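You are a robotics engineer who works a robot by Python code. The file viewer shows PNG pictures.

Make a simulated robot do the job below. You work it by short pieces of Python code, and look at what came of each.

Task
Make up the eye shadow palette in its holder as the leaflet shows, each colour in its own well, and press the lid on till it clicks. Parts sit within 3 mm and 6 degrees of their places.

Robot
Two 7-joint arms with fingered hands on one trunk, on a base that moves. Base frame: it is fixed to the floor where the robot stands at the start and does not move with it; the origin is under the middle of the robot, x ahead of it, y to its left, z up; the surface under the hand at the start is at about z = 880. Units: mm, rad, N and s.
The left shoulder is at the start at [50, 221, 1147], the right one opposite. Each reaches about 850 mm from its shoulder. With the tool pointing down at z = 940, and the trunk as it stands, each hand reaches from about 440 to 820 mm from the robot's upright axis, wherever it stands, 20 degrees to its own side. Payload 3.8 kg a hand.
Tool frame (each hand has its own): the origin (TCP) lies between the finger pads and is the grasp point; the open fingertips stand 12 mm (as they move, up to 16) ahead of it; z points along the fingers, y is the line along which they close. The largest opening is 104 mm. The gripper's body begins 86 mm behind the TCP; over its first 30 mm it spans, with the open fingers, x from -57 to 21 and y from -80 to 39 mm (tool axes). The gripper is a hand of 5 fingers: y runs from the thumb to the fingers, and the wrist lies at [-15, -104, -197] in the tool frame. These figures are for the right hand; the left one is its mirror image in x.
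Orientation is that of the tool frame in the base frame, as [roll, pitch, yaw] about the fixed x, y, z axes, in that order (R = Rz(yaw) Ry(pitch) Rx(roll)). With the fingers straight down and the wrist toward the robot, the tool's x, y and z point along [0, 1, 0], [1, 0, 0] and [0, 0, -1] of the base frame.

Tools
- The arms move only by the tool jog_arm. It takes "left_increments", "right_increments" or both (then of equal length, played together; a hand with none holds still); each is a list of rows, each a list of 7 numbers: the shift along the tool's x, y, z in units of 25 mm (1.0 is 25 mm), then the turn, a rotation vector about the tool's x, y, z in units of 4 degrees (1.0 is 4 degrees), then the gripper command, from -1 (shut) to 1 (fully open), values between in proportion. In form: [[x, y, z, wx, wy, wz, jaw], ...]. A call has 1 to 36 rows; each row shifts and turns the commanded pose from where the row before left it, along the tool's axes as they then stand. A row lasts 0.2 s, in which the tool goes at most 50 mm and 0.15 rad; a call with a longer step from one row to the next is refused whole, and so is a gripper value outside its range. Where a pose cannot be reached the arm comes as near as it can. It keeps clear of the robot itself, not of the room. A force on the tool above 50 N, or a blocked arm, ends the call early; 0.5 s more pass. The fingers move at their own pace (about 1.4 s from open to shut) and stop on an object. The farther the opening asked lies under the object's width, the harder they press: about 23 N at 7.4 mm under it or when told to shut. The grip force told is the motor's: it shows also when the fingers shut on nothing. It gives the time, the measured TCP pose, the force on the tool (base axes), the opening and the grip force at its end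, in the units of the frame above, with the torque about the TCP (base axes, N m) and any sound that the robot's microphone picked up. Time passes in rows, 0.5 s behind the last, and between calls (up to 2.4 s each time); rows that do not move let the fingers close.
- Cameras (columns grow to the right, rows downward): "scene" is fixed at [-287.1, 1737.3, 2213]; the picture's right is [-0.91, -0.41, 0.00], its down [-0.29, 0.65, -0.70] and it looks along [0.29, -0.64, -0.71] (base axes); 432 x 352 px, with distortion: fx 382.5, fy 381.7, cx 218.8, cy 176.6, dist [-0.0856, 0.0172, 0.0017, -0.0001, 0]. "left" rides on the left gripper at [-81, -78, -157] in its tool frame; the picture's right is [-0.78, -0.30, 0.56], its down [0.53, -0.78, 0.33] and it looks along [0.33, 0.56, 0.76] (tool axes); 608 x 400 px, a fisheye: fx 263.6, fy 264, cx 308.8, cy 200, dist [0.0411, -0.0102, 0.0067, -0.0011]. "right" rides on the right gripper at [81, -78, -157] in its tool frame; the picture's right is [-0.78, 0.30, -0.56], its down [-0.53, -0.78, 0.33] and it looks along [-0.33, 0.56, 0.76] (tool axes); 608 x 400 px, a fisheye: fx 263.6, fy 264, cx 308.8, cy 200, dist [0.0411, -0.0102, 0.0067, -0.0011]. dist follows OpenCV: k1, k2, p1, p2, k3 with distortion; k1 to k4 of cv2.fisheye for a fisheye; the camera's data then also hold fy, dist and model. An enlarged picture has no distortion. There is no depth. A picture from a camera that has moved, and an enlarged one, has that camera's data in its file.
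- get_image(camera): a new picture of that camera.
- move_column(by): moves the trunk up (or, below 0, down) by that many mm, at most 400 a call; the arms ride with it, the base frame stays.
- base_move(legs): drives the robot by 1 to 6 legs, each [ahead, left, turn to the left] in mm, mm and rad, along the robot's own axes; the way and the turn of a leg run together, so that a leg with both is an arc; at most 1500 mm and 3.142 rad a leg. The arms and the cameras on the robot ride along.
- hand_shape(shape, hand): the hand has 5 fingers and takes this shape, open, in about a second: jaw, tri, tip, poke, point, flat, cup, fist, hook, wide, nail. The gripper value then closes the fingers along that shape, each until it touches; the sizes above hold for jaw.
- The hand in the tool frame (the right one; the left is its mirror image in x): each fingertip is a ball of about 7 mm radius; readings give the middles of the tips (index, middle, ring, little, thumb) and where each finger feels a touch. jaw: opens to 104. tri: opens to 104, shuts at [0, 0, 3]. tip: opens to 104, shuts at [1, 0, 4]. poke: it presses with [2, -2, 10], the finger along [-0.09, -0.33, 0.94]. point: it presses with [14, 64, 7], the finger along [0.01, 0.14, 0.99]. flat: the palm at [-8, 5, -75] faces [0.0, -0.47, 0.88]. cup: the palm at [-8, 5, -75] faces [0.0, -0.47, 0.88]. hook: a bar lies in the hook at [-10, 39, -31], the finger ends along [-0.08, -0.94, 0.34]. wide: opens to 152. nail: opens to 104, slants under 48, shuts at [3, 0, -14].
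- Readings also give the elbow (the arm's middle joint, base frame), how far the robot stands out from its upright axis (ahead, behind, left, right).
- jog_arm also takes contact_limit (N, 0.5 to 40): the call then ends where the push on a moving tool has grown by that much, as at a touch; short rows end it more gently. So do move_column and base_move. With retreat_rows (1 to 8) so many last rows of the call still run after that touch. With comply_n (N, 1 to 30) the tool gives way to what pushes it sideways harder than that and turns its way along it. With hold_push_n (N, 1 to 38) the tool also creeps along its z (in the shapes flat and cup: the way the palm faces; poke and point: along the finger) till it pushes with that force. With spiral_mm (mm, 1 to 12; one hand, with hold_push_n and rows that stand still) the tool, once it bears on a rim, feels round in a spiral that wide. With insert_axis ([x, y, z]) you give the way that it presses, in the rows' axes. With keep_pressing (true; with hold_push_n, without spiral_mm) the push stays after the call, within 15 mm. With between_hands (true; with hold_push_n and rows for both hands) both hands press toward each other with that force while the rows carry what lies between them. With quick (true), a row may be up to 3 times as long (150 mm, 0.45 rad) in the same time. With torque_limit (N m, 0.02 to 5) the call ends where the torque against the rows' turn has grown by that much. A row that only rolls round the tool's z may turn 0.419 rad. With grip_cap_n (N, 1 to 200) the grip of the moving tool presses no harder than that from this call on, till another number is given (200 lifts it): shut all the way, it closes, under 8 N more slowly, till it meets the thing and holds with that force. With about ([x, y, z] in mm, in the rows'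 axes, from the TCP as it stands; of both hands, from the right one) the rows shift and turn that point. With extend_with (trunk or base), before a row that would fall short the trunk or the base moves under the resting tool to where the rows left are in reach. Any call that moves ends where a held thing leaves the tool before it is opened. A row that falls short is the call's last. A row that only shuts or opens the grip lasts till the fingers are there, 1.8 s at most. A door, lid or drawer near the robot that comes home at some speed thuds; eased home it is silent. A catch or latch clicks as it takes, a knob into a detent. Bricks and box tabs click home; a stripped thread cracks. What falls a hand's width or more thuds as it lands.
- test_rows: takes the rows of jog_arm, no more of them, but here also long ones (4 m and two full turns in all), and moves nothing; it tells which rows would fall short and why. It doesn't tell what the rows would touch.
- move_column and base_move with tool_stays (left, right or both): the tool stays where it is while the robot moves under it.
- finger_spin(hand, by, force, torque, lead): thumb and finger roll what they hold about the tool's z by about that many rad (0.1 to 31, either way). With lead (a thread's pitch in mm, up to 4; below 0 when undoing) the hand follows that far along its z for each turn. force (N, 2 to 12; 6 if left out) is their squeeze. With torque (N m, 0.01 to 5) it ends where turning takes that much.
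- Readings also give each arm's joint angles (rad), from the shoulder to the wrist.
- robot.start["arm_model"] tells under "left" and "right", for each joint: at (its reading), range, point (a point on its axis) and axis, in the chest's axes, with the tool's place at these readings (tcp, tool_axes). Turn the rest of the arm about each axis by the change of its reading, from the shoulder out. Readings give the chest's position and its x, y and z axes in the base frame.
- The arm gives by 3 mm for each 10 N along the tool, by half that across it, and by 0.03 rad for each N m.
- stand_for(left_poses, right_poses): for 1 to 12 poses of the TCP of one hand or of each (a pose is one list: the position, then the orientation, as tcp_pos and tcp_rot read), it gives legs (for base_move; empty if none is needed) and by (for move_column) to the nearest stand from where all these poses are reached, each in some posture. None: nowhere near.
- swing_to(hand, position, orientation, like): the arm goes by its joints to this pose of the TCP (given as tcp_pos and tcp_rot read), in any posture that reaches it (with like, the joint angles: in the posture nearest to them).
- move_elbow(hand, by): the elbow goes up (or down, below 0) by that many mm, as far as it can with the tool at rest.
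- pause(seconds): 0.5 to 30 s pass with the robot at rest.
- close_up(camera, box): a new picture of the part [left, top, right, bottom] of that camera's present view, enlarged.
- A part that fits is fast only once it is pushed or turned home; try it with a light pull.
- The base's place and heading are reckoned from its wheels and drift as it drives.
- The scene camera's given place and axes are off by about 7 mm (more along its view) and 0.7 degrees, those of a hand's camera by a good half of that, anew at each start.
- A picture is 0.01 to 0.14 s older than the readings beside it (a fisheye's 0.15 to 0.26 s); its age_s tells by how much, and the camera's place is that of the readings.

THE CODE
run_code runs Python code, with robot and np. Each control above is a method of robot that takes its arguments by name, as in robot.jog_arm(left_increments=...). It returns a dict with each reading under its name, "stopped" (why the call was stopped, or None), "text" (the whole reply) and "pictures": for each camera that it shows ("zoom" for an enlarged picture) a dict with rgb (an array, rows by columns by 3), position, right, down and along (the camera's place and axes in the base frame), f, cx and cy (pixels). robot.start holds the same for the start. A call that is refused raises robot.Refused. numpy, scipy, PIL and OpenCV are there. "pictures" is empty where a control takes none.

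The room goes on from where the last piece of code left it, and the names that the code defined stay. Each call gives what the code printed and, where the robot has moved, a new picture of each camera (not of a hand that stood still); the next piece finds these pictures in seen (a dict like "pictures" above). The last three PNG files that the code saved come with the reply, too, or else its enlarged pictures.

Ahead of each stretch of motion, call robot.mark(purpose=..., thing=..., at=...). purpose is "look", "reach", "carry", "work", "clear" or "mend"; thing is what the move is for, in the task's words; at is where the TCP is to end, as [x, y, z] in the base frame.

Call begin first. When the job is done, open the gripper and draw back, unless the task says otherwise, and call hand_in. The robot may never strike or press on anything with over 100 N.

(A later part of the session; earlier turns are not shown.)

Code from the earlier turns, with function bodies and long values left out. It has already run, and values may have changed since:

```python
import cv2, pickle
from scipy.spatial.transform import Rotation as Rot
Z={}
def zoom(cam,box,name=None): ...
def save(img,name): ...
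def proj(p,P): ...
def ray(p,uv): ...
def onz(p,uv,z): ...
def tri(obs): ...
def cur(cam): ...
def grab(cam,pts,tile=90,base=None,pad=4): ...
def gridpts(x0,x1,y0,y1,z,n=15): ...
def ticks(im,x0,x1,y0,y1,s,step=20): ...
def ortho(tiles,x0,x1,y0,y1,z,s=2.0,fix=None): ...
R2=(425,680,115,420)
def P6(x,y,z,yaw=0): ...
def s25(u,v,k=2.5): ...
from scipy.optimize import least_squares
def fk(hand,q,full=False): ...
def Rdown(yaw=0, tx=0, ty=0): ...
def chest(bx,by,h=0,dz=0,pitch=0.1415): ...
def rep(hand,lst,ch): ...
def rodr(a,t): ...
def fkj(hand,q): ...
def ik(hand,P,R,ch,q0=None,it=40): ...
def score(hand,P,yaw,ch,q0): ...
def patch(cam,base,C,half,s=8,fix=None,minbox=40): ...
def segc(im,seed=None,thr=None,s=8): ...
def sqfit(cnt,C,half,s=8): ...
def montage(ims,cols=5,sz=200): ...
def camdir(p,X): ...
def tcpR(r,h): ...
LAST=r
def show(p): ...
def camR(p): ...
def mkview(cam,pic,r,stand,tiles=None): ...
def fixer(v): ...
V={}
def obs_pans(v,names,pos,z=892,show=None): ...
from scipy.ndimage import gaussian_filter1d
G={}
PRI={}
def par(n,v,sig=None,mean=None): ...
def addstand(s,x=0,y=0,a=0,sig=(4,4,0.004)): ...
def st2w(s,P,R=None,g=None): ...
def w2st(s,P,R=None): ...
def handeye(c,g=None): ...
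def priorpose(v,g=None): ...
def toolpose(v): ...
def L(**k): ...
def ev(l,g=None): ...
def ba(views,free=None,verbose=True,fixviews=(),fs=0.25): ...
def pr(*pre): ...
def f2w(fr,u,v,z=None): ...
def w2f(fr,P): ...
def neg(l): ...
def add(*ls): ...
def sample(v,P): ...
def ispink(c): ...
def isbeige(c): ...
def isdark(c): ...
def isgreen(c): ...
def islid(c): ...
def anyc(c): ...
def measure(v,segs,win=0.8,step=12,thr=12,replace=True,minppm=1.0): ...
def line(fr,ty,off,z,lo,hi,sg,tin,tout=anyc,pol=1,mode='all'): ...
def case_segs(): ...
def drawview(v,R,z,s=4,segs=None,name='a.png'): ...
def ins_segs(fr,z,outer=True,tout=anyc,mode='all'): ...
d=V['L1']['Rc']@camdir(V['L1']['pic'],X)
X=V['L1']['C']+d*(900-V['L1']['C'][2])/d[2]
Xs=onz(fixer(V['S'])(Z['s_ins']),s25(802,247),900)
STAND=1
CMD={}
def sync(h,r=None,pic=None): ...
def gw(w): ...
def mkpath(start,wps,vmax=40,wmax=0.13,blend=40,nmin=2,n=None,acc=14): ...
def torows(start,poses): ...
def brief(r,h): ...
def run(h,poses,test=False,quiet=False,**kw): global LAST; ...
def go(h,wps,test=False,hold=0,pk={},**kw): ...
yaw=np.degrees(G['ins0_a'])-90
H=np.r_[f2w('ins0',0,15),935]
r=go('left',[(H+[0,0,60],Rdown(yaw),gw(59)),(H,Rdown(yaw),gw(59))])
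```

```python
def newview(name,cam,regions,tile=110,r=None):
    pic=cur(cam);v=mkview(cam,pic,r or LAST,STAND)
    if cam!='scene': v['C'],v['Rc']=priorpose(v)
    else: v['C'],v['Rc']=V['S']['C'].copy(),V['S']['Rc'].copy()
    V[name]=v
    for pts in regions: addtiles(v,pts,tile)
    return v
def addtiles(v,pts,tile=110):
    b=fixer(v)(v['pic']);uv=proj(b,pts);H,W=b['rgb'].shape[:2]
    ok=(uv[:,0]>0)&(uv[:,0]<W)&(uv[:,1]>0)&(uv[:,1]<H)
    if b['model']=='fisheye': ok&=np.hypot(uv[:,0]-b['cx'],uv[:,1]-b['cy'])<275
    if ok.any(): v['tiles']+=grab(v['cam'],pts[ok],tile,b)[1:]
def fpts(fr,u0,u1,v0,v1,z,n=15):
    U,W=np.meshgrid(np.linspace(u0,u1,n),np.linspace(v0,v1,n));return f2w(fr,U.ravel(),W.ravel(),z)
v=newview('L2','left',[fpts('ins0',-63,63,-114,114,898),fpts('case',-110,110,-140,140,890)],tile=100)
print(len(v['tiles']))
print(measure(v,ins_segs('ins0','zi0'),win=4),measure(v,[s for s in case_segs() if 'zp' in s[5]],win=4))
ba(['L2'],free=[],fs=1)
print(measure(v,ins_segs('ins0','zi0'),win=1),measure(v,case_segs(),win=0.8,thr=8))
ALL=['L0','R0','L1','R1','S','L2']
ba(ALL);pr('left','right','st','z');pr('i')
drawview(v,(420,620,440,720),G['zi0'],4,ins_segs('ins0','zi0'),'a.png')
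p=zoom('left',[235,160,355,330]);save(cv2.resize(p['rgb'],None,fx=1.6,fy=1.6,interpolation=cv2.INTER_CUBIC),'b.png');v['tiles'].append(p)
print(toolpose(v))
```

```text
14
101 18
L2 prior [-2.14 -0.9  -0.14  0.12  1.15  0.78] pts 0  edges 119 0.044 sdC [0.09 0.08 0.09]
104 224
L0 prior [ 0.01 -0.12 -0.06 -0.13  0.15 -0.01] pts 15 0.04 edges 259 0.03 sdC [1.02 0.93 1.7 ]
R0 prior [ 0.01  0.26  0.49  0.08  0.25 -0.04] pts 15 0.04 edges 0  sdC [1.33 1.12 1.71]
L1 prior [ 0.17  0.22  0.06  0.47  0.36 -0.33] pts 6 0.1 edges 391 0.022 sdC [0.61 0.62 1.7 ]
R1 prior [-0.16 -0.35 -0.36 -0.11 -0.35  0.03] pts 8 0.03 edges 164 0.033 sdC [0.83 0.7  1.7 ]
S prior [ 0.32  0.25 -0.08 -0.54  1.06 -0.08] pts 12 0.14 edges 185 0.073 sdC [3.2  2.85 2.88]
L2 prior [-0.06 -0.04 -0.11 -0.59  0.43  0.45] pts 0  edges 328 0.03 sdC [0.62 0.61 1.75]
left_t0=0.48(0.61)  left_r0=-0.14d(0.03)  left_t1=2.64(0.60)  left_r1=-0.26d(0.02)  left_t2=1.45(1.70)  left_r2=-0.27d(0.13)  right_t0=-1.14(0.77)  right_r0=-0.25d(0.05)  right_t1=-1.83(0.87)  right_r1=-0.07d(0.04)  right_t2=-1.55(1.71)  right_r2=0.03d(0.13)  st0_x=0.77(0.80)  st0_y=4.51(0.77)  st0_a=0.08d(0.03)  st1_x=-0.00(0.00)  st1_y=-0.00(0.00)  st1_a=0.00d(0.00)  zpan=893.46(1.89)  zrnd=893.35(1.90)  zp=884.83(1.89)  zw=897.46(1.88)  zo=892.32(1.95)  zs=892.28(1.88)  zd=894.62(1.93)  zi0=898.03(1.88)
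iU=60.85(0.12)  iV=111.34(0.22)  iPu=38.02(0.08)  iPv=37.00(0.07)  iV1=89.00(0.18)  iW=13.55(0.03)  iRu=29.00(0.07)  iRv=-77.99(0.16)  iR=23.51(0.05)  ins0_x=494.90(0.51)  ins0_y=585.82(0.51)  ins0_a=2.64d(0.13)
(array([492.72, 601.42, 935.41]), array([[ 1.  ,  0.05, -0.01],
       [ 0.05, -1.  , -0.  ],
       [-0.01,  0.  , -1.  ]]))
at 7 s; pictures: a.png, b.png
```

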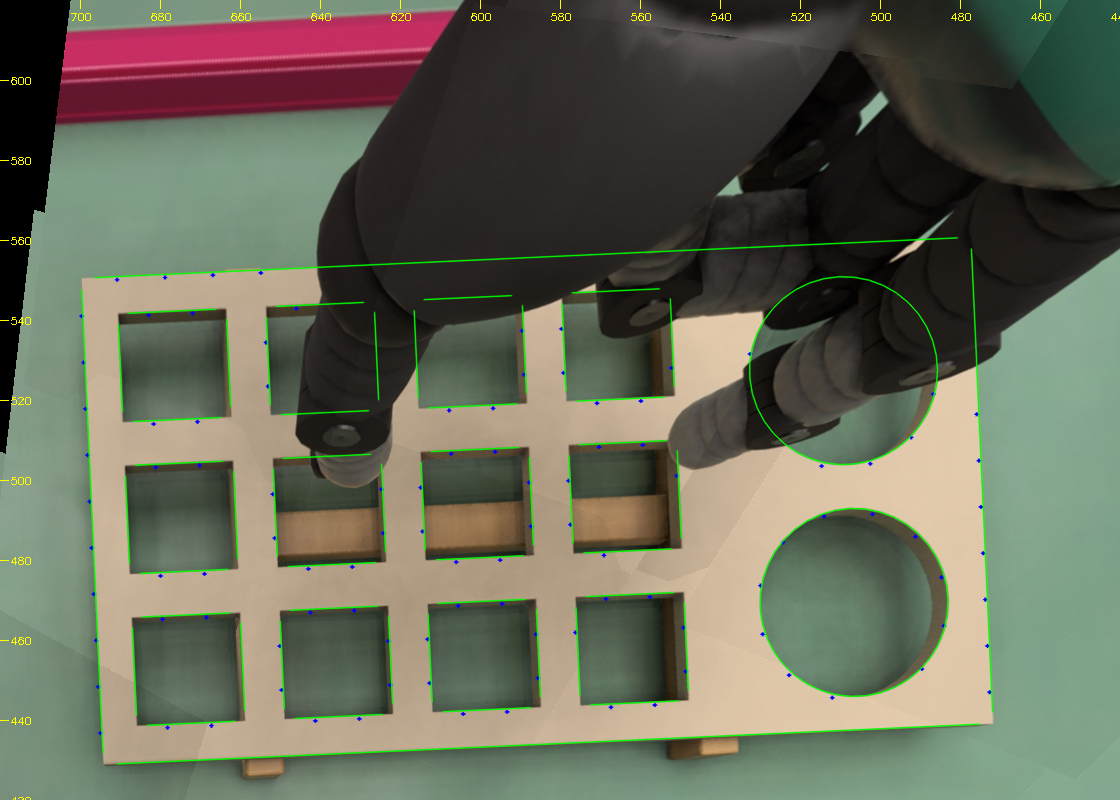

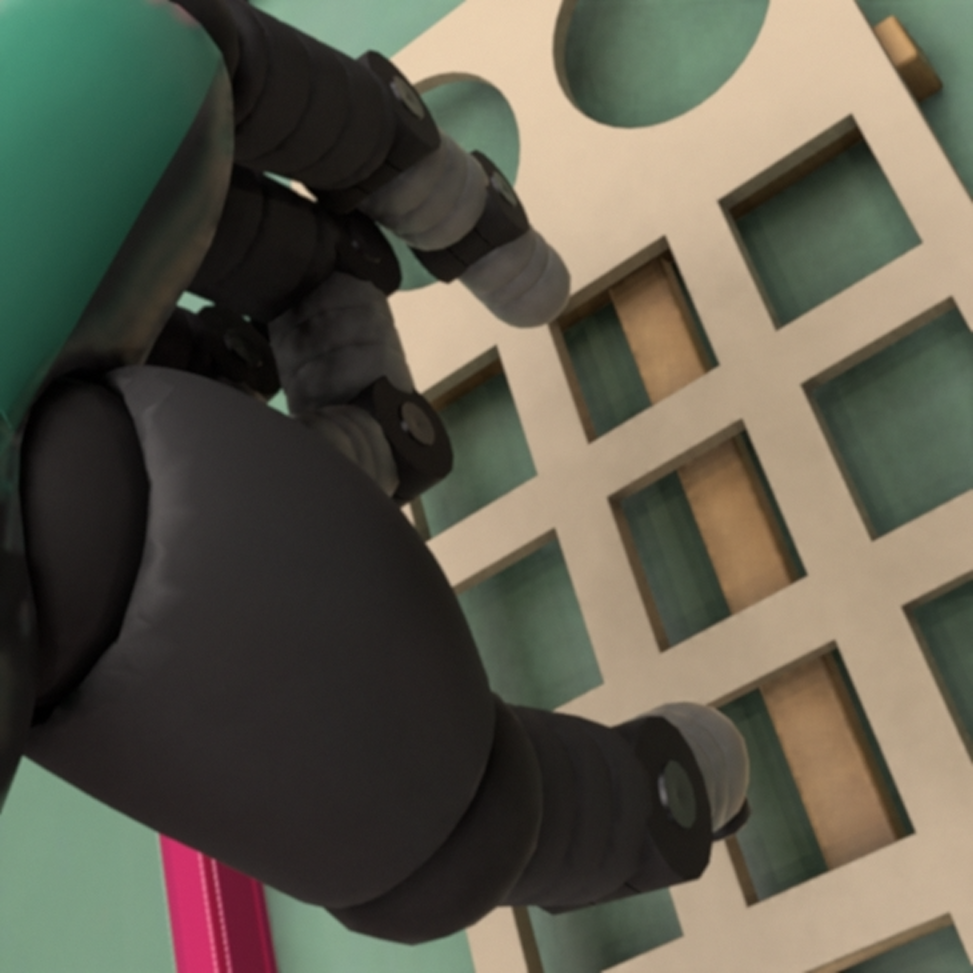

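```python
for n,x in dict(iPu=38,iPv=37,iV1=89,iRu=29,iRv=-78).items(): PRI[n]=(x,0.02)
def ballcirc(t,X,r):
    d=X-t['position'];D=np.linalg.norm(d);d=d/D;a=np.cross(d,[0,0,1.]);a/=np.linalg.norm(a);b=np.cross(d,a)
    th=np.linspace(0,2*np.pi,60)[:,None];al=np.arcsin(r/D)
    return proj(t,t['position']+100*(d*np.cos(al)+np.sin(al)*(a*np.cos(th)+b*np.sin(th))))
def tipview(v,idx=(0,4),half=22,rad=7,k=1.0):
    P,R=toolpose(v);fx=fixer(v);ims=[]
    for i in idx:
        X=P+R@v['tips'][i];c=proj(fx(v['pic']),X)
        t=fx(zoom(v['cam'],[c[0]-half,c[1]-half,c[0]+half,c[1]+half]));im=t['rgb'].copy()
        im=np.clip((im/255.)**0.7*255,0,255).astype(np.uint8)
        cv2.polylines(im,[np.round(ballcirc(t,X,rad)*16).astype(np.int32)],True,(0,255,0),1,cv2.LINE_AA,4)
        for ax,col in zip(R.T,[(255,0,0),(0,255,0),(0,0,255)]):
            a,b=proj(t,np.array([X,X+ax*5]));cv2.line(im,tuple(int(x) for x in a),tuple(int(x) for x in b),col,1,cv2.LINE_AA)
        ims.append(im)
    return np.hstack(ims)
save(tipview(V['L2'],half=30),'a.png')
```

```text
at 7 s; pictures: a.png
```

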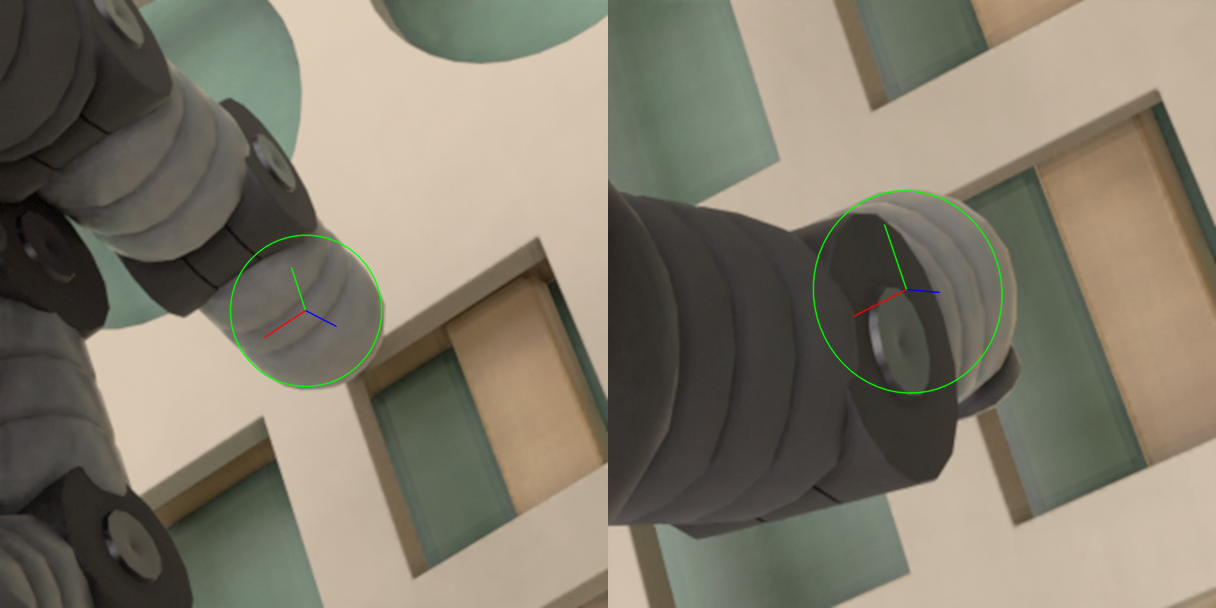

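```python
OFF={'left':(np.zeros(3),np.eye(3)),'right':(np.zeros(3),np.eye(3))}
def learn(h,v,rot=True):
    """offset between commanded and seen pose, world frame"""
    P,R=toolpose(v);Pc,Rc=st2w(STAND,CMD[h][0],CMD[h][1])
    OFF[h]=(Pc-P,Rc@R.T if rot else np.eye(3))
    print(h,'cmd-actual',OFF[h][0],np.degrees(Rot.from_matrix(OFF[h][1]).as_rotvec()))
def goc(h,wps,**kw):
    return go(h,[(np.array(p,float)+OFF[h][0],OFF[h][1]@R,g) for p,R,g in wps],**kw)
def grip(h,g,n=1,**kw):
    return run(h,[[CMD[h][0],CMD[h][1],g]]*n,**kw)
ba(ALL,verbose=False)
learn('left',V['L2'])
yaw=np.degrees(G['ins0_a'])-90
Rg=Rdown(yaw)
Pg=np.r_[f2w('ins0',0,15),G['zi0']-1.0]-Rg@np.array([0.1,-0.4,3.4])
print(Pg,G['zi0'])
goc('left',[(Pg,Rg,gw(59))],pk=dict(vmax=14,acc=7))
r=grip('left',-1,grip_cap_n=12)
print(r['text'])
```

```text
left cmd-actual [ 0.71 -0.27 -0.42] [ 0.13 -0.3   0.04]
[494.12 600.4  900.46] 898.0564064847026
left t 8.5 stopped: None | tcp [495.1, 600.6, 900.3] [-3.14, -0.004, 0.047] cmd [494.84 600.13 900.04] F [0.2, 0.1, 0.0] w 60.2 grip 0.1
   tips [0.0, 36.2, 3.8] [0.2, -37.1, 3.0] q [0.944, 1.272, -0.782, 1.604, 1.984, -1.435, -1.311] elbow [179.9, 753.1, 1090.2] chest [47.1, 261.3, 1152.0]
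    {"left joints allow a turn about the tool's z of": [1.92, -3.84]}
left t 10.2 stopped: None | tcp [495.0, 600.7, 900.3] [-3.14, -0.004, 0.047] cmd [494.84 600.13 900.04] F [-0.2, 0.2, 0.9] w 39.1 grip 11.9
   tips [1.7, 27.0, 4.5] [0.0, -29.3, 2.5] q [0.944, 1.272, -0.782, 1.604, 1.986, -1.435, -1.312] elbow [179.9, 753.1, 1090.2] chest [47.1, 261.4, 1152.0]
    {'left_mean force': [0.16, 0.0, 0.03], 'left_touch': [[1.1, 23.2, 4.6], None, None, None, [-0.2, -24.5, 3.1]], 'right_mean force': [-0.12, 0.12, 0.15], "left joints allow a turn about the tool's z of": [1.92, -3.84]}
time: 10.2
left_tcp_pos: [495.0, 600.7, 900.3]
left_tcp_rot: [-3.14, -0.004, 0.047]
left_ft_force: [-0.2, 0.2, 0.9]
left_mean force: [0.16, 0.0, 0.03]
left_moment: [0.03, 0.01, 0.0]
left_gripper_width: 39.1
left_grip_force: 11.9
left_shape: tip
left_fingertips: [[1.7, 27.0, 4.5], [9.0, -3.5, -53.3], [25.4, -6.7, -60.8], [36.2, -7.7, -66.9], [0.0, -29.3, 2.5]]
left_touch: [[1.1, 23.2, 4.6], -, -, -, [-0.2, -24.5, 3.1]]
left_joint angles: [0.944, 1.272, -0.782, 1.604, 1.986, -1.435, -1.312]
left_elbow: [179.9, 753.1, 1090.2]
right_tcp_pos: [591.7, 170.4, 1114.2]
right_tcp_rot: [-3.141, 0.001, 1.571]
right_ft_force: [0.1, 0.5, -0.5]
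right_mean force: [-0.12, 0.12, 0.15]
right_moment: [-0.01, -0.01, 0.02]
right_gripper_width: 103.6
right_grip_force: 0.1
right_shape: jaw
right_fingertips: [[5.2, 58.3, 2.8], [-11.3, 58.5, 3.6], [-28.4, 59.4, 0.5], [-42.3, 56.9, -18.4], [0.0, -59.3, 2.0]]
right_joint angles: [1.688, 0.576, -1.061, 1.73, -2.103, 1.74, -2.18]
right_elbow: [344.8, -97.9, 1154.0]
left joints allow a turn about the tool's z of: [1.92, -3.84]
trunk travel left (down, up): [-225.0, 231.0]
robot x, y, heading: [37.5, 261.6, 0.003]
stands out: [632.0, 348.0, 560.0, 435.0]
chest position: [47.1, 261.4, 1152.0]
chest axes: [[0.9899, -0.0006, -0.1417], [0.0006, 1.0, -0.0001], [0.1417, 0.0, 0.9899]]
at 10 s; pictures: scene, left
```

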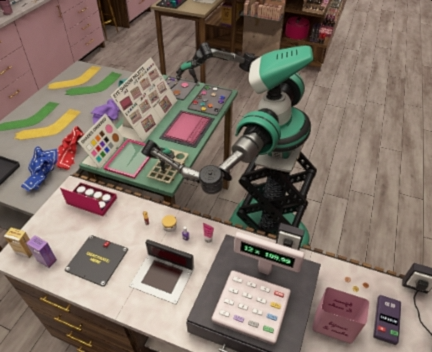

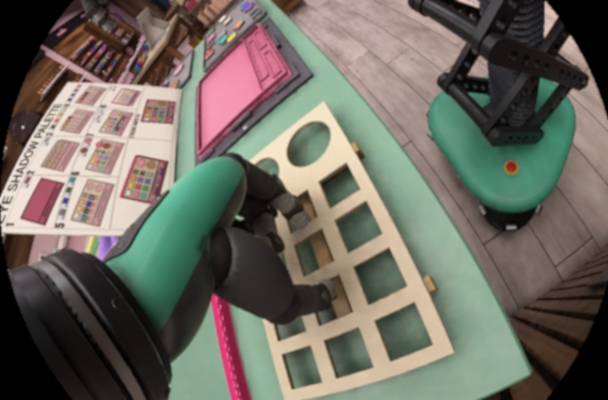

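```python
def edgeres(E,C,R):
    d=np.array([e[6] for e in E])@R.T
    ou,ov,rr,z=[np.array([ev(e[j]) for e in E]) for j in (2,3,4,5)] if not hasattr(edgeres,'c') else edgeres.c
    return d,ou,ov,rr,z
def pnp(v,segfun,C0,R0,wins=(3,1,0.6),sig=(5,0.03),**kw):
    """camera pose relative to the model (placed at its nominal world frame)"""
    w=dict(v);w['C']=np.array(C0,float);w['Rc']=R0.copy();w['edges']=[]
    for win in wins:
        measure(w,segfun,win=win,**kw);E=w['edges']
        if len(E)<8: print('few edges',len(E));return w
        D=np.array([e[6] for e in E]);ty=np.array([e[1] for e in E]);ou,ov,rr,z=[np.array([ev(e[j]) for e in E]) for j in (2,3,4,5)]
        fx,fy,fa=[np.array([G[e[0]+s] for e in E]) for s in('_x','_y','_a')];wt=np.array([e[7] for e in E])
        def res(x):
            C=C0+x[:3];R=Rot.from_rotvec(x[3:]/200).as_matrix()@R0;d=D@R.T
            W=C[:2]+d[:,:2]*((z-C[2])/d[:,2])[:,None]-np.c_[fx,fy]
            u=W[:,0]*np.cos(fa)+W[:,1]*np.sin(fa)-ou;q=-W[:,0]*np.sin(fa)+W[:,1]*np.cos(fa)-ov
            return np.r_[np.where(ty==0,u,np.where(ty==1,q,np.hypot(u,q)-rr))*wt,x[:3]/sig[0]*0.15,x[3:]/200/sig[1]*0.15]
        x0=np.r_[w['C']-C0,Rot.from_matrix(w['Rc']@R0.T).as_rotvec()*200]
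        s=least_squares(res,x0,loss='cauchy',f_scale=max(0.15,win/4));s=least_squares(res,s.x,loss='cauchy',f_scale=0.15)
        w['C']=C0+s.x[:3];w['Rc']=Rot.from_rotvec(s.x[3:]/200).as_matrix()@R0
    w['med']=np.median(np.abs(s.fun[:-6]));w['n']=len(E)
    return w
def objpose(w,fr,z,C,Rc):
    """world pose of model frame fr (at height z) when the true camera pose is C,Rc and w is the pnp result"""
    Rd=Rc@w['Rc'].T;O=np.array([G[fr+'_x'],G[fr+'_y'],z])
    return C+Rd@(O-w['C']),Rd@rodr([0,0,1],G[fr+'_a'])
def eul(R): return np.degrees(Rot.from_matrix(R).as_euler('xyz'))
v=newview('L3','left',[fpts('ins0',-63,63,-114,114,898)],tile=110)
w=pnp(v,ins_segs('ins0','zi0'),v['C'],v['Rc'])
P,R=objpose(w,'ins0',G['zi0'],v['C'],v['Rc']);print(w['n'],w['med'],P,eul(R))
p=zoom('left',[270,190,360,320]);save(np.clip((p['rgb']/255.)**0.7*255,0,255),'b.png')
```

```text
87 0.0312540348862278 [495.27 587.08 898.28] [0.15 0.04 2.34]
at 10 s; pictures: b.png
```

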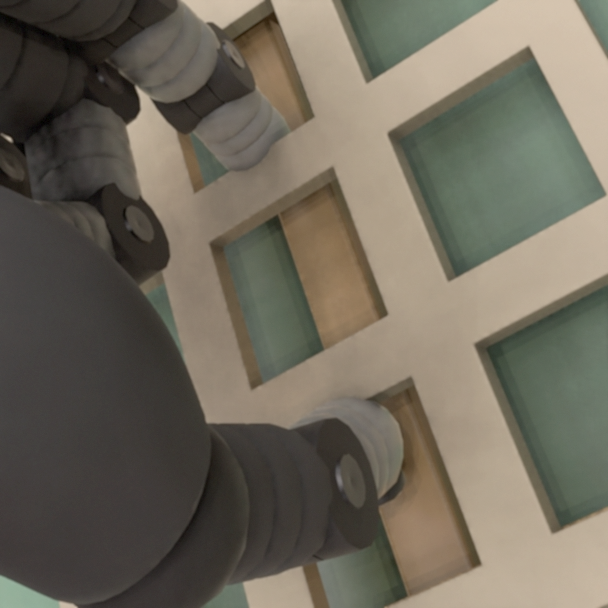

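```python
Pt,Rt=toolpose(v)
Tin=(Rt.T@(P-Pt),Rt.T@R)   # insert in tool
def tool_for(Pobj,Robj,T):
    Rt=Robj@T[1].T;return Pobj-Rt@T[0],Rt
Pi=np.r_[f2w('case',20.4,0),915.];Ri=rodr([0,0,1],G['case_a'])
Ph,Rh=tool_for(Pi,Ri,Tin);print(Ph,eul(Rh))
OFF['left']=(np.zeros(3),np.eye(3))
P0=CMD['left'][0].copy();R0_=CMD['left'][1]
robot.mark(purpose='carry',thing='palette insert',at=[round(Ph[0]),round(Ph[1]),897])
ps=mkpath(CMD['left'],[(P0+[0,0,45],R0_,-1),(Ph+[0,0,28],Rh,-1),(Ph,Rh,-1)],vmax=28,acc=7,blend=25)
run('left',ps,test=True)
r=run('left',ps)
```

```text
[572.64 285.27 916.84] [179.94  -0.27   3.53]
19 every row is in reach
left fingertips at the last pose, as now bent (base frame): [[575.0, 258.0, 913.0], [580.0, 290.0, 970.0], [596.0, 295.0, 979.0], [607.0, 295.0, 985.0], [570.0, 314.0, 914.0]]
left t 14.5 stopped: None | tcp [571.0, 286.4, 917.9] [-3.14, -0.009, 0.064] cmd [572.64 285.27 916.84] F [-0.6, -0.4, -0.3] w 39.5 grip 12.3
   tips [0.7, 27.2, 3.7] [0.0, -29.3, 2.5] q [1.26, 0.499, -1.014, 1.464, 1.539, -1.328, -0.712] elbow [336.3, 599.0, 1042.9] chest [47.0, 261.3, 1152.6]
    {'left_touch': [[0.6, 22.3, 3.5], None, None, None, [0.9, -24.5, 2.8]], "left joints allow a turn about the tool's z of": [1.396, -2.443]}
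at 15 s; pictures: scene, left
```

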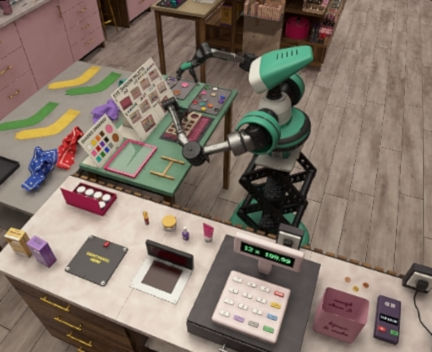

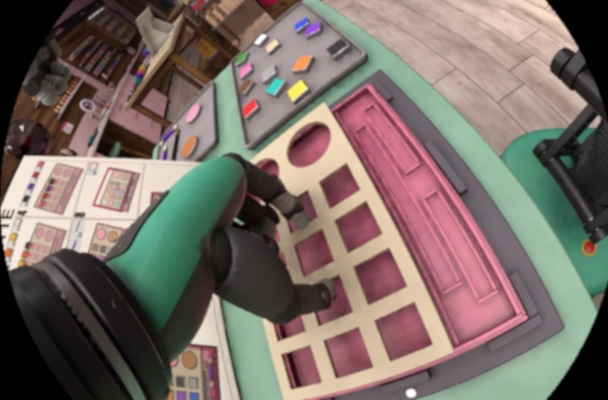

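```python
v=newview('L4','left',[fpts('case',-112,112,-142,142,893,25)],tile=110)
w=pnp(v,[s for s in case_segs() if 'zp' in s[5]]+[s for s in case_segs() if 'zw' in s[5] and s[12]=='crease'],v['C'],v['Rc'],wins=(2,),sig=(1,0.002))
w=pnp(v,case_segs(),w['C'],w['Rc'],wins=(1,0.6),sig=(2,0.004),thr=8);print(w['n'],w['med'],w['C']-v['C'])
v['C'],v['Rc'],v['edges']=w['C'],w['Rc'],w['edges']
ALL.append('L4');ba(ALL);pr('left','z','c')
def held(v,T,fr,z,segs,**kw):
    Pt,Rt=toolpose(v);Po=Pt+Rt@T[0];Ro=Rt@T[1]
    Rd=rodr([0,0,1],G[fr+'_a'])@Ro.T;O=np.array([G[fr+'_x'],G[fr+'_y'],z])
    w=pnp(v,segs,O+Rd@(v['C']-Po),Rd@v['Rc'],**kw)
    P,R=objpose(w,fr,z,v['C'],v['Rc'])
    return P,R,(Rt.T@(P-Pt),Rt.T@R),w
P,R,Tin2,w=held(v,Tin,'ins0',G['zi0'],ins_segs('ins0','zi0'))
print(w['n'],w['med'],'insert',P,eul(R),'in case frame',w2f('case',P),np.degrees(G['case_a']));print(Tin[0],Tin2[0],eul(Tin[1]),eul(Tin2[1]))
drawview(v,R2,G['zs'],4,case_segs(),'a.png');
learn('left',v)
```

```text
94 0.04007430308204363 [-0.12 -0.51  0.26]
L0 prior [-0.01 -0.09 -0.09  0.1   0.    0.12] pts 15 0.04 edges 259 0.03 sdC [0.62 0.53 1.7 ]
R0 prior [ 0.04  0.23  0.53  0.05  0.32 -0.17] pts 15 0.04 edges 0  sdC [0.87 0.61 1.7 ]
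L1 prior [0.21 0.21 0.02 0.83 0.34 0.07] pts 6 0.1 edges 391 0.023 sdC [0.43 0.45 1.7 ]
R1 prior [-0.17 -0.31 -0.4  -0.09 -0.43  0.17] pts 8 0.03 edges 164 0.038 sdC [0.58 0.46 1.69]
S prior [ 0.14  0.1  -0.11 -0.55  1.06  0.03] pts 12 0.13 edges 185 0.071 sdC [2.41 1.44 2.62]
L2 prior [ 0.11  0.23 -0.12 -0.73  0.09  0.82] pts 0  edges 328 0.03 sdC [0.57 0.44 1.7 ]
L4 prior [-0.2  -0.27  0.07  0.28  0.94 -0.88] pts 0  edges 94 0.054 sdC [0.45 0.44 1.7 ]
left_t0=0.39(0.44)  left_r0=-0.13d(0.02)  left_t1=2.87(0.42)  left_r1=-0.28d(0.02)  left_t2=1.39(1.69)  left_r2=-0.30d(0.09)  zpan=893.50(1.71)  zrnd=893.39(1.73)  zp=884.87(1.71)  zw=897.51(1.71)  zo=892.35(1.78)  zs=892.35(1.71)  zd=894.11(1.72)  case_x=553.20(0.50)  case_y=270.36(0.46)  case_a=3.22d(0.09)  cPU=108.12(0.08)  cPV=138.13(0.10)  cWU=84.81(0.05)  cWV=114.90(0.07)  cWt=2.66(0.04)  cOU=88.33(0.12)  cOV=119.52(0.72)  cD=-42.47(0.09)  cDt=2.43(0.04)  cLf=-46.27(0.06)  cLn=-60.86(0.05)  cLv=78.47(0.08)  cSt=2.38(0.03)  cSf=-64.22(0.05)  cSn=-78.85(0.07)  cSv0=11.53(0.06)  cSv1=94.47(0.09)  cPu0=-0.12(0.04)  cPv0=-0.05(0.03)  zi0=898.09(1.70)
86 0.024804726673536948 insert [572.55 272.   915.9 ] [ 0.32 -0.62  3.35] in case frame [19.42  0.55] 3.22333624656283
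[-0.28 13.81  1.85] [-0.14 14.06  2.16] [-179.94   -0.27    0.35] [-179.79    0.13    0.29]
left cmd-actual [ 0.86 -0.76 -1.25] [-0.17  0.2  -0.11]
at 15 s; pictures: a.png
```

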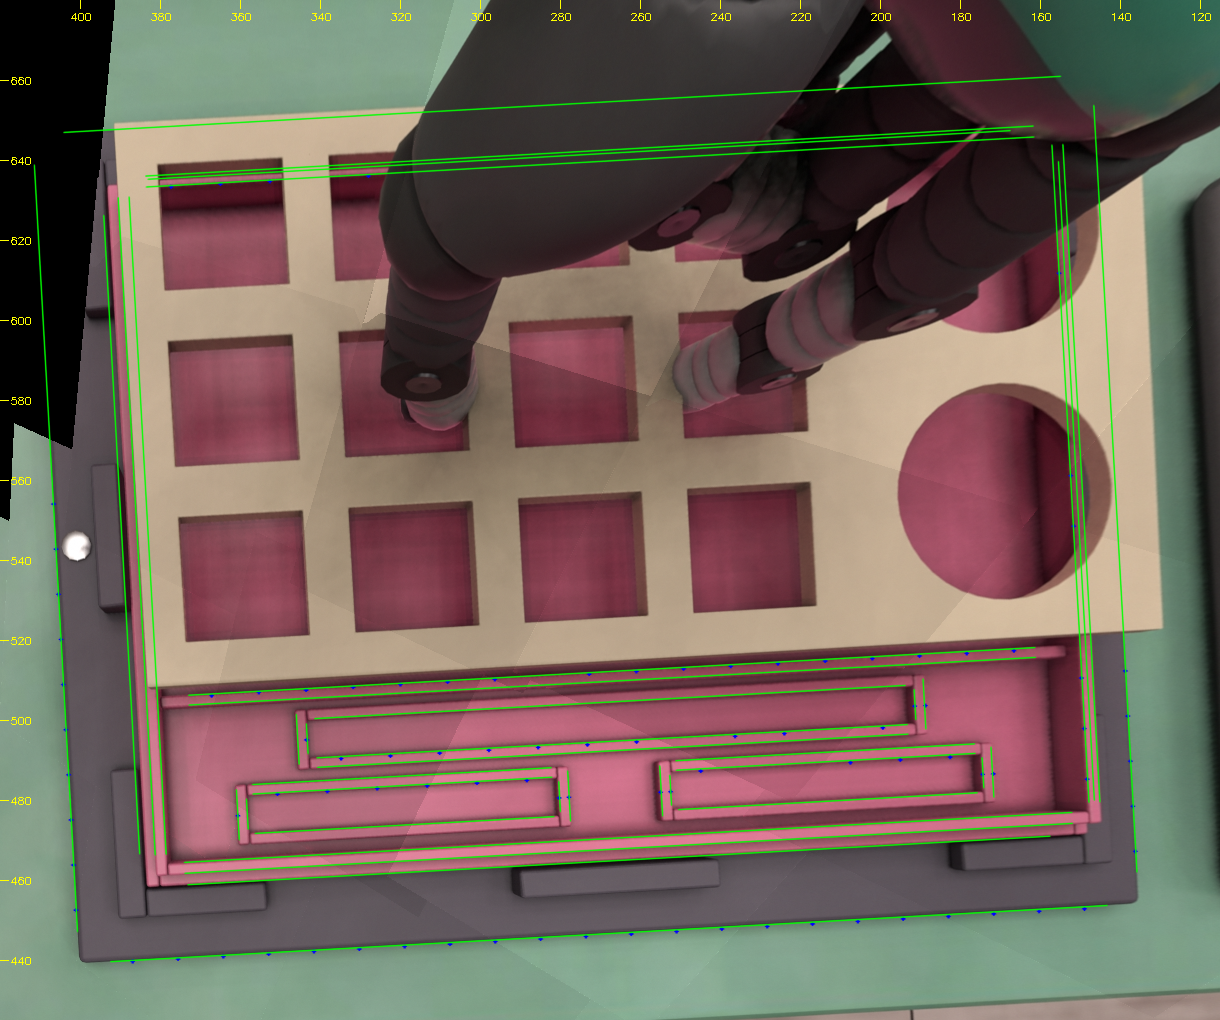

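```python
Ri=rodr([0,0,1],G['case_a'])
Pa,Ra=tool_for(np.r_[f2w('case',20.45,0),906.],Ri,Tin2)
Pb,Rb=tool_for(np.r_[f2w('case',20.45,0),894.],Ri,Tin2)
print(Pa,Pb)
r=goc('left',[(Pa,Ra,-1),(Pb,Rb,-1)],pk=dict(vmax=3.5,acc=3.5,blend=3),contact_limit=3)
print(r['text'][:700])
```

```text
[572.9  285.56 908.1 ] [572.9  285.56 896.1 ]
left t 16.5 stopped: stopped in row 7 (left hand): the force on the tool changed by as much as was asked; the commanded pose now lies on the row's line, as far along as the tool got | tcp [574.2, 285.3, 903.4] [3.136, 0.008, 0.062] cmd [573.76 284.8  894.86] F [0.0, -0.3, 0.1] w 39.5 grip 12.4
   tips [0.7, 27.2, 3.7] [-0.6, -30.0, 3.5] q [1.255, 0.496, -1.042, 1.435, 1.56, -1.302, -0.737] elbow [337.7, 596.7, 1042.2] chest [47.2, 261.2, 1152.1]
    {'left_touch': [[-0.6, 23.7, 4.0], None, None, None, [-0.1, -24.1, 3.0]], "left joints allow a turn about the tool's z of": [1.396, -2.443]}
STOPPED stopped in row 7 (left hand): the force on the tool changed by as much as was asked; the commanded pose now lies on the row's line, as far along as the tool got
time: 16.5
left_tcp_pos: [574.2, 285.3, 903.4]
left_tcp_rot: [3.136, 0.008, 0.062]
left_ft_force: [0.0, -0.3, 0.1]
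left_moment: [-0.03, -0.01, 0.01]
left_gripper_width: 39.5
left_grip_force: 12.4
left_shape: tip
left_fingertips: [[0.7, 27.2, 3.7], [8.6, -2.8, -58.5], [25.2, -4.8, -65.0], [37.5, -5.7, -69.4], [-0.6, -30.0, 3.5]]
left_touch: [[-0.6, 23.7, 4.0], -, -, -, [-0.1, -24.1, 3.0]]
left_joint angles: [1.255, 0.496, -1.042, 1.435, 1.56, -1.302, -0.737]
left_elbow: [337.7, 596.7, 1042.2]
right_tcp_pos: [591.8, 170.2, 1114.2]
right_tcp_rot: [-3.141, 0.001, 1.571]
right_ft_force: [-0.5, -0.6, -0.6]
right_moment: [-0.03, 0.02, 0.0]
right_gripper_width: 103.6
right_grip_force: 0.0
right_shap
at 16 s; pictures: scene, left
```

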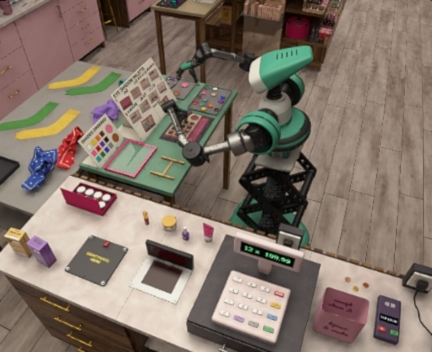

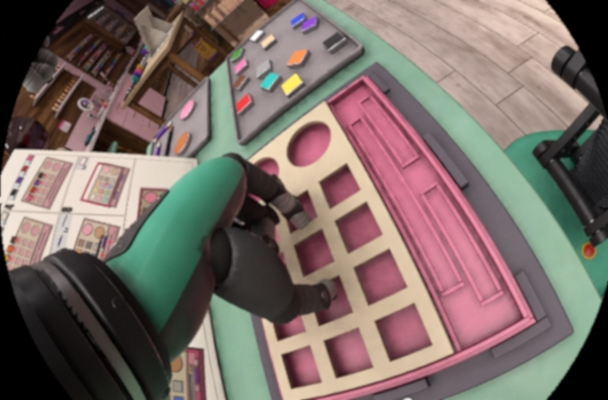

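```python
def loc_case(name,cam,region=None,tile=110,extra=None):
    v=newview(name,cam,[region if region is not None else fpts('case',-112,112,-142,142,893,25)],tile=tile)
    w=pnp(v,[s for s in case_segs() if 'zp' in s[5]]+[s for s in case_segs() if 'zw' in s[5] and s[12]=='crease'],v['C'],v['Rc'],wins=(2,),sig=(1,0.002))
    w=pnp(v,case_segs()+(extra or []),w['C'],w['Rc'],wins=(1,0.6),sig=(2,0.004),thr=8);print('loc',w['n'],w['med'],w['C']-v['C'])
    v['C'],v['Rc'],v['edges']=w['C'],w['Rc'],w['edges']
    return v
v=loc_case('L5','left')
P,R,Tin3,w=held(v,Tin2,'ins0',G['zi0'],ins_segs('ins0','zi0'))
print(w['n'],w['med'],'insert',P,eul(R),'in case frame',w2f('case',P),np.degrees(G['case_a']));print(Tin3[0],eul(Tin3[1]),toolpose(v)[0])
for su in(1,-1):
    for sv in (1,-1):
        X=P+R@[su*G['iU'],sv*G['iV'],-3.5];print(w2f('case',X),X[2])
drawview(v,R2,G['zw'],4,None,'a.png');
```

```text
loc 114 0.04998323547135186 [-0.53 -0.55  0.11]
89 0.02279071294843149 insert [573.8  270.21 900.94] [-0.63  0.03  2.94] in case frame [20.56 -1.31] 3.22333624656283
[-0.17 13.88  1.91] [179.52   0.58   0.59] [573.13 284.08 902.81]
[ 81.96 109.68] 896.1741283183072
[  80.86 -112.98] 898.6338036284741
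[-39.74 110.28] 896.2414783552213
[ -40.84 -112.38] 898.7011536653882
at 16 s; pictures: a.png
```

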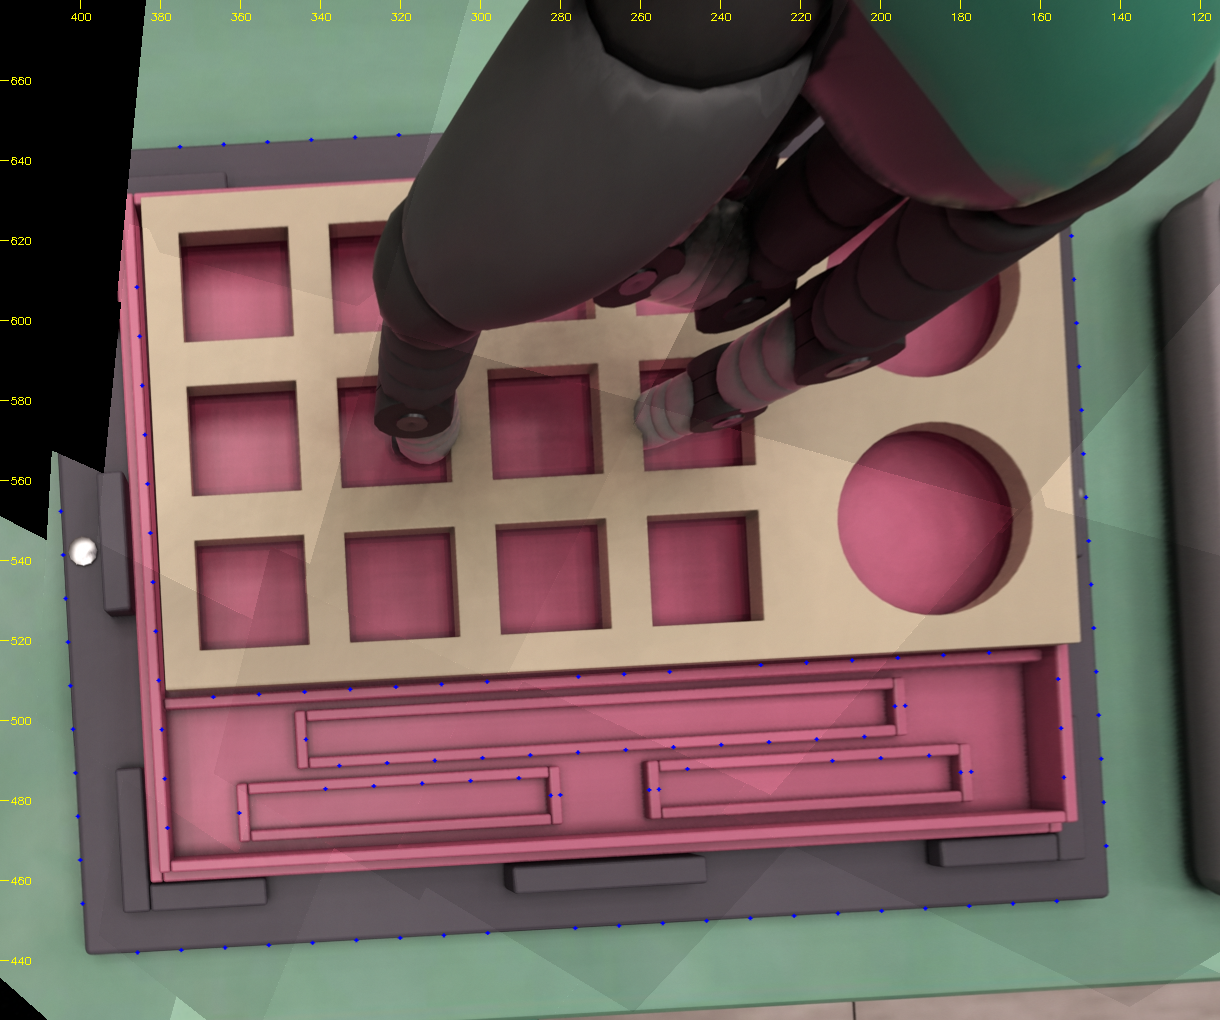

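```python
learn('left',v)
Pt,Rt=toolpose(v)
Rn=rodr([0,0,1],np.radians(0.28))@Rt
dP=np.r_[f2w('case',20.45,0.15),0]-np.r_[P[:2],0]
Pa=Pt+dP+[0,0,0.2];Pb=Pa+[0,0,-7]
ps=[[*w2st(STAND,p+OFF['left'][0],OFF['left'][1]@Rn),-1] for p in (Pa,Pa,Pa+[0,0,-1.5],Pa+[0,0,-3],Pa+[0,0,-4.5],Pa+[0,0,-6],Pb)]
r=run('left',ps,contact_limit=3)
v=loc_case('L6','left')
P,R,Tin3,w=held(v,Tin3,'ins0',G['zi0'],ins_segs('ins0','zi0'))
print(w['n'],w['med'],'insert',P,eul(R),'in case frame',w2f('case',P),np.degrees(G['case_a']));print(Tin3[0],eul(Tin3[1]),toolpose(v)[0])
for su in(1,-1):
    for sv in (1,-1):
        X=P+R@[su*G['iU'],sv*G['iV'],-3.5];print(w2f('case',X),X[2])
```

```text
left cmd-actual [1.07 1.22 0.59] [-0.17 -0.16  0.03]
left t 18.1 stopped: stopped in row 5 (left hand): the force on the tool changed by as much as was asked; the commanded pose now lies on the row's line, as far along as the tool got | tcp [573.0, 285.8, 901.9] [3.138, 0.008, 0.062] cmd [574.01 286.75 896.6 ] F [0.3, 0.3, -1.1] w 39.5 grip 11.7
   tips [0.7, 27.2, 3.7] [0.2, -29.2, 2.5] q [1.253, 0.499, -1.038, 1.438, 1.56, -1.304, -0.738] elbow [335.1, 601.7, 1043.4] chest [47.2, 261.2, 1152.0]
    {'left_touch': [[0.9, 23.3, 3.6], None, None, None, [-0.5, -24.6, 3.3]], "left joints allow a turn about the tool's z of": [1.396, -2.443]}
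STOPPED stopped in row 5 (left hand): the force on the tool changed by as much as was asked; the commanded pose now lies on the row's line, as far along as the tool got
loc 102 0.054449017894036444 [ 0.65 -0.41  1.37]
88 0.02792001206503869 insert [573.77 272.16 900.55] [0.07 0.68 3.02] in case frame [20.64  0.64] 3.22333624656283
[-0.08 13.93  2.11] [-179.94    0.11    0.51] [573.03 286.07 902.65]
[ 81.84 111.77] 896.4635786712428
[  81.05 -110.9 ] 896.1945006556138
[-39.85 112.2 ] 897.8974351790279
[ -40.63 -110.48] 897.6283571633988
at 18 s; pictures: scene, 315_zoom.png, 316_zoom.png, 317_zoom.png
```

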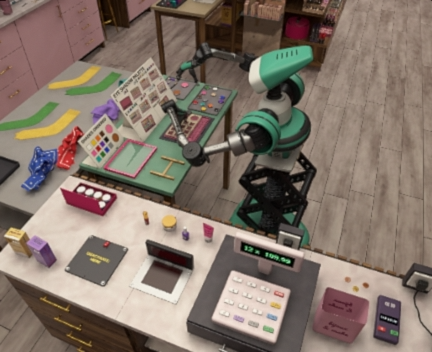

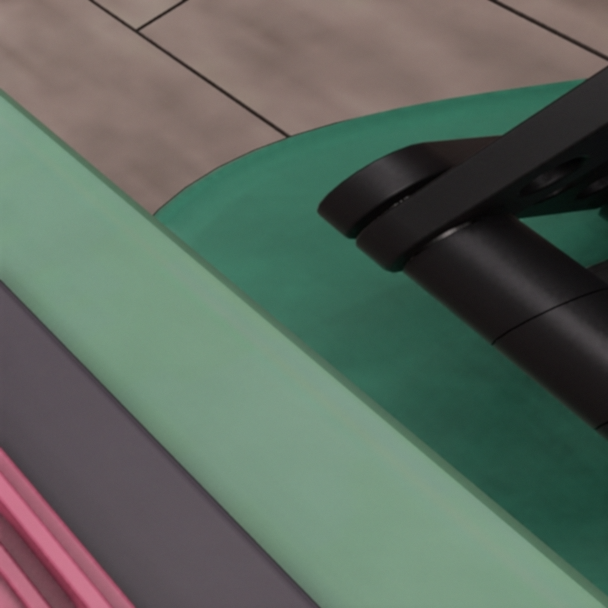

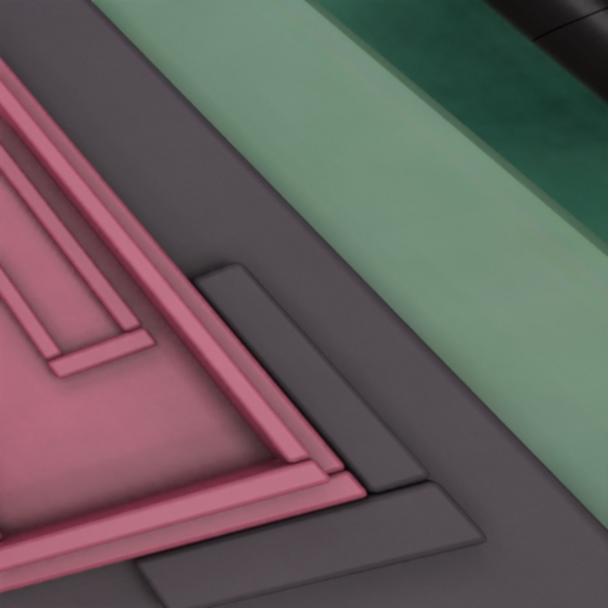

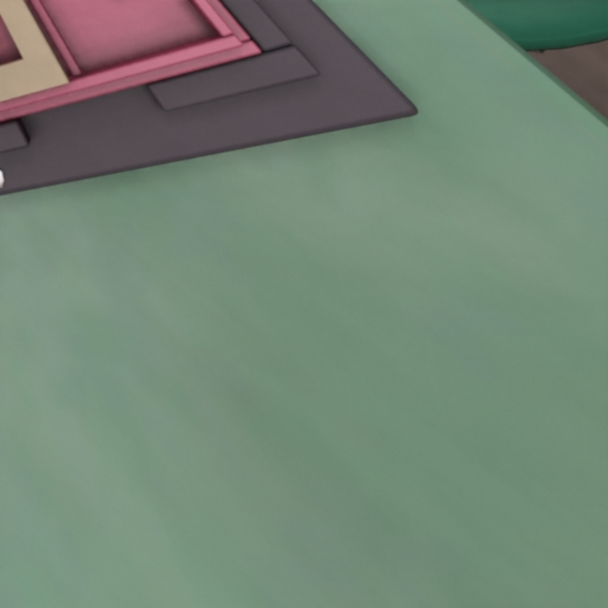

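```python
def profile(v,fr,ty,off,z,lo,hi,span=(-12,12)):
    ts=np.linspace(lo,hi,15)[:,None];ss=np.arange(span[0],span[1],0.05)[None,:]
    P=f2w(fr,off+ss+0*ts,ts+0*ss,z) if ty==0 else f2w(fr,ts+0*ss,off+ss+0*ts,z)
    im,ppm=sample(v,P)
    if im is None: return None
    pf=gaussian_filter1d(im.mean(0),2,axis=0);g=np.gradient(pf.mean(1),0.05)
    pk=[i for i in range(2,len(g)-2) if abs(g[i])>8 and abs(g[i])>=abs(g[i-1]) and abs(g[i])>abs(g[i+1])]
    c=w2f(fr,v['C'])[ty];H=v['C'][2]-z
    return [(round(ss[0,i],2),int(g[i]),'z if on face: %.2f'%(v['C'][2]-H*(off-c)/(off+ss[0,i]-c))) for i in pk]
for n in ('L4','L5','L6'):
    print(n,profile(V[n],'case',1,-(G['cWV']-G['cWt']),G['zw'],-70,-55,(-3,14)))
print('L1',profile(V['L1'],'case',0,(G['cWU']-G['cWt']),G['zw'],-10,10,(-10,2)))
print('L1',profile(V['L1'],'case',1,-(G['cWV']-G['cWt']),G['zw'],-10,10,(-2,10)))
print('ins',profile(V['L2'],'ins0',1,G['iRv']-G['iR'],G['zi0'],-30,-28,(-2,8)))
print('ins',profile(V['L2'],'ins0',1,-22-G['iW'],G['zi0'],-44,-32,(-2,8)))
p=zoom('left',[265,195,335,250]);save(np.clip((p['rgb']/255.)**0.7*255,0,255),'a.png')
p=zoom('left',[295,265,355,325]);save(np.clip((p['rgb']/255.)**0.7*255,0,255),'b.png')
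p=zoom('left',[400,320,480,390]);save(np.clip((p['rgb']/255.)**0.7*255,0,255),'c.png')
```

```text
L4 [(np.float64(-2.7), 97, 'z if on face: 899.84'), (np.float64(-0.1), -77, 'z if on face: 897.60'), (np.float64(6.75), -8, 'z if on face: 891.41'), (np.float64(6.95), -8, 'z if on face: 891.23'), (np.float64(7.65), -14, 'z if on face: 890.57'), (np.float64(8.55), 38, 'z if on face: 889.71'), (np.float64(10.3), 15, 'z if on face: 888.03')]
L5 [(np.float64(-2.8), 85, 'z if on face: 899.75'), (np.float64(-0.15), -68, 'z if on face: 897.63'), (np.float64(8.3), -15, 'z if on face: 890.51'), (np.float64(9.35), 39, 'z if on face: 889.59'), (np.float64(10.5), 13, 'z if on face: 888.56'), (np.float64(11.0), 11, 'z if on face: 888.10')]
L6 [(np.float64(-2.75), 88, 'z if on face: 899.69'), (np.float64(-0.1), -72, 'z if on face: 897.59'), (np.float64(8.4), -16, 'z if on face: 890.47'), (np.float64(9.5), 45, 'z if on face: 889.50')]
L1 [(np.float64(-9.6), -9, 'z if on face: 880.00'), (np.float64(-8.45), -10, 'z if on face: 882.17'), (np.float64(-7.7), -11, 'z if on face: 883.57'), (np.float64(-6.55), -15, 'z if on face: 885.71'), (np.float64(-5.35), -24, 'z if on face: 887.92'), (np.float64(-4.3), -29, 'z if on face: 889.83'), (np.float64(-3.2), 9, 'z if on face: 891.82'), (np.float64(-2.55), 8, 'z if on face: 892.99'), (np.float64(-0.05), 95, 'z if on face: 897.43')]
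L1 [(np.float64(0.0), -96, 'z if on face: 897.51'), (np.float64(3.35), -10, 'z if on face: 891.80'), (np.float64(3.55), -10, 'z if on face: 891.46'), (np.float64(4.4), 41, 'z if on face: 889.98'), (np.float64(5.15), 27, 'z if on face: 888.67'), (np.float64(6.55), 11, 'z if on face: 886.21')]
ins [(np.float64(0.05), -164, 'z if on face: 898.04'), (np.float64(4.15), 43, 'z if on face: 893.84')]
ins [(np.float64(0.0), -186, 'z if on face: 898.09'), (np.float64(2.7), -64, 'z if on face: 893.89'), (np.float64(4.8), -10, 'z if on face: 890.50'), (np.float64(5.0), -10, 'z if on face: 890.17'), (np.float64(5.45), -11, 'z if on face: 889.43'), (np.float64(6.2), 13, 'z if on face: 888.17'), (np.float64(7.0), 10, 'z if on face: 886.82'), (np.float64(7.5), 8, 'z if on face: 885.96'), (np.float64(7.75), 9, 'z if on face: 885.53')]
at 18 s; pictures: a.png, b.png, c.png
```

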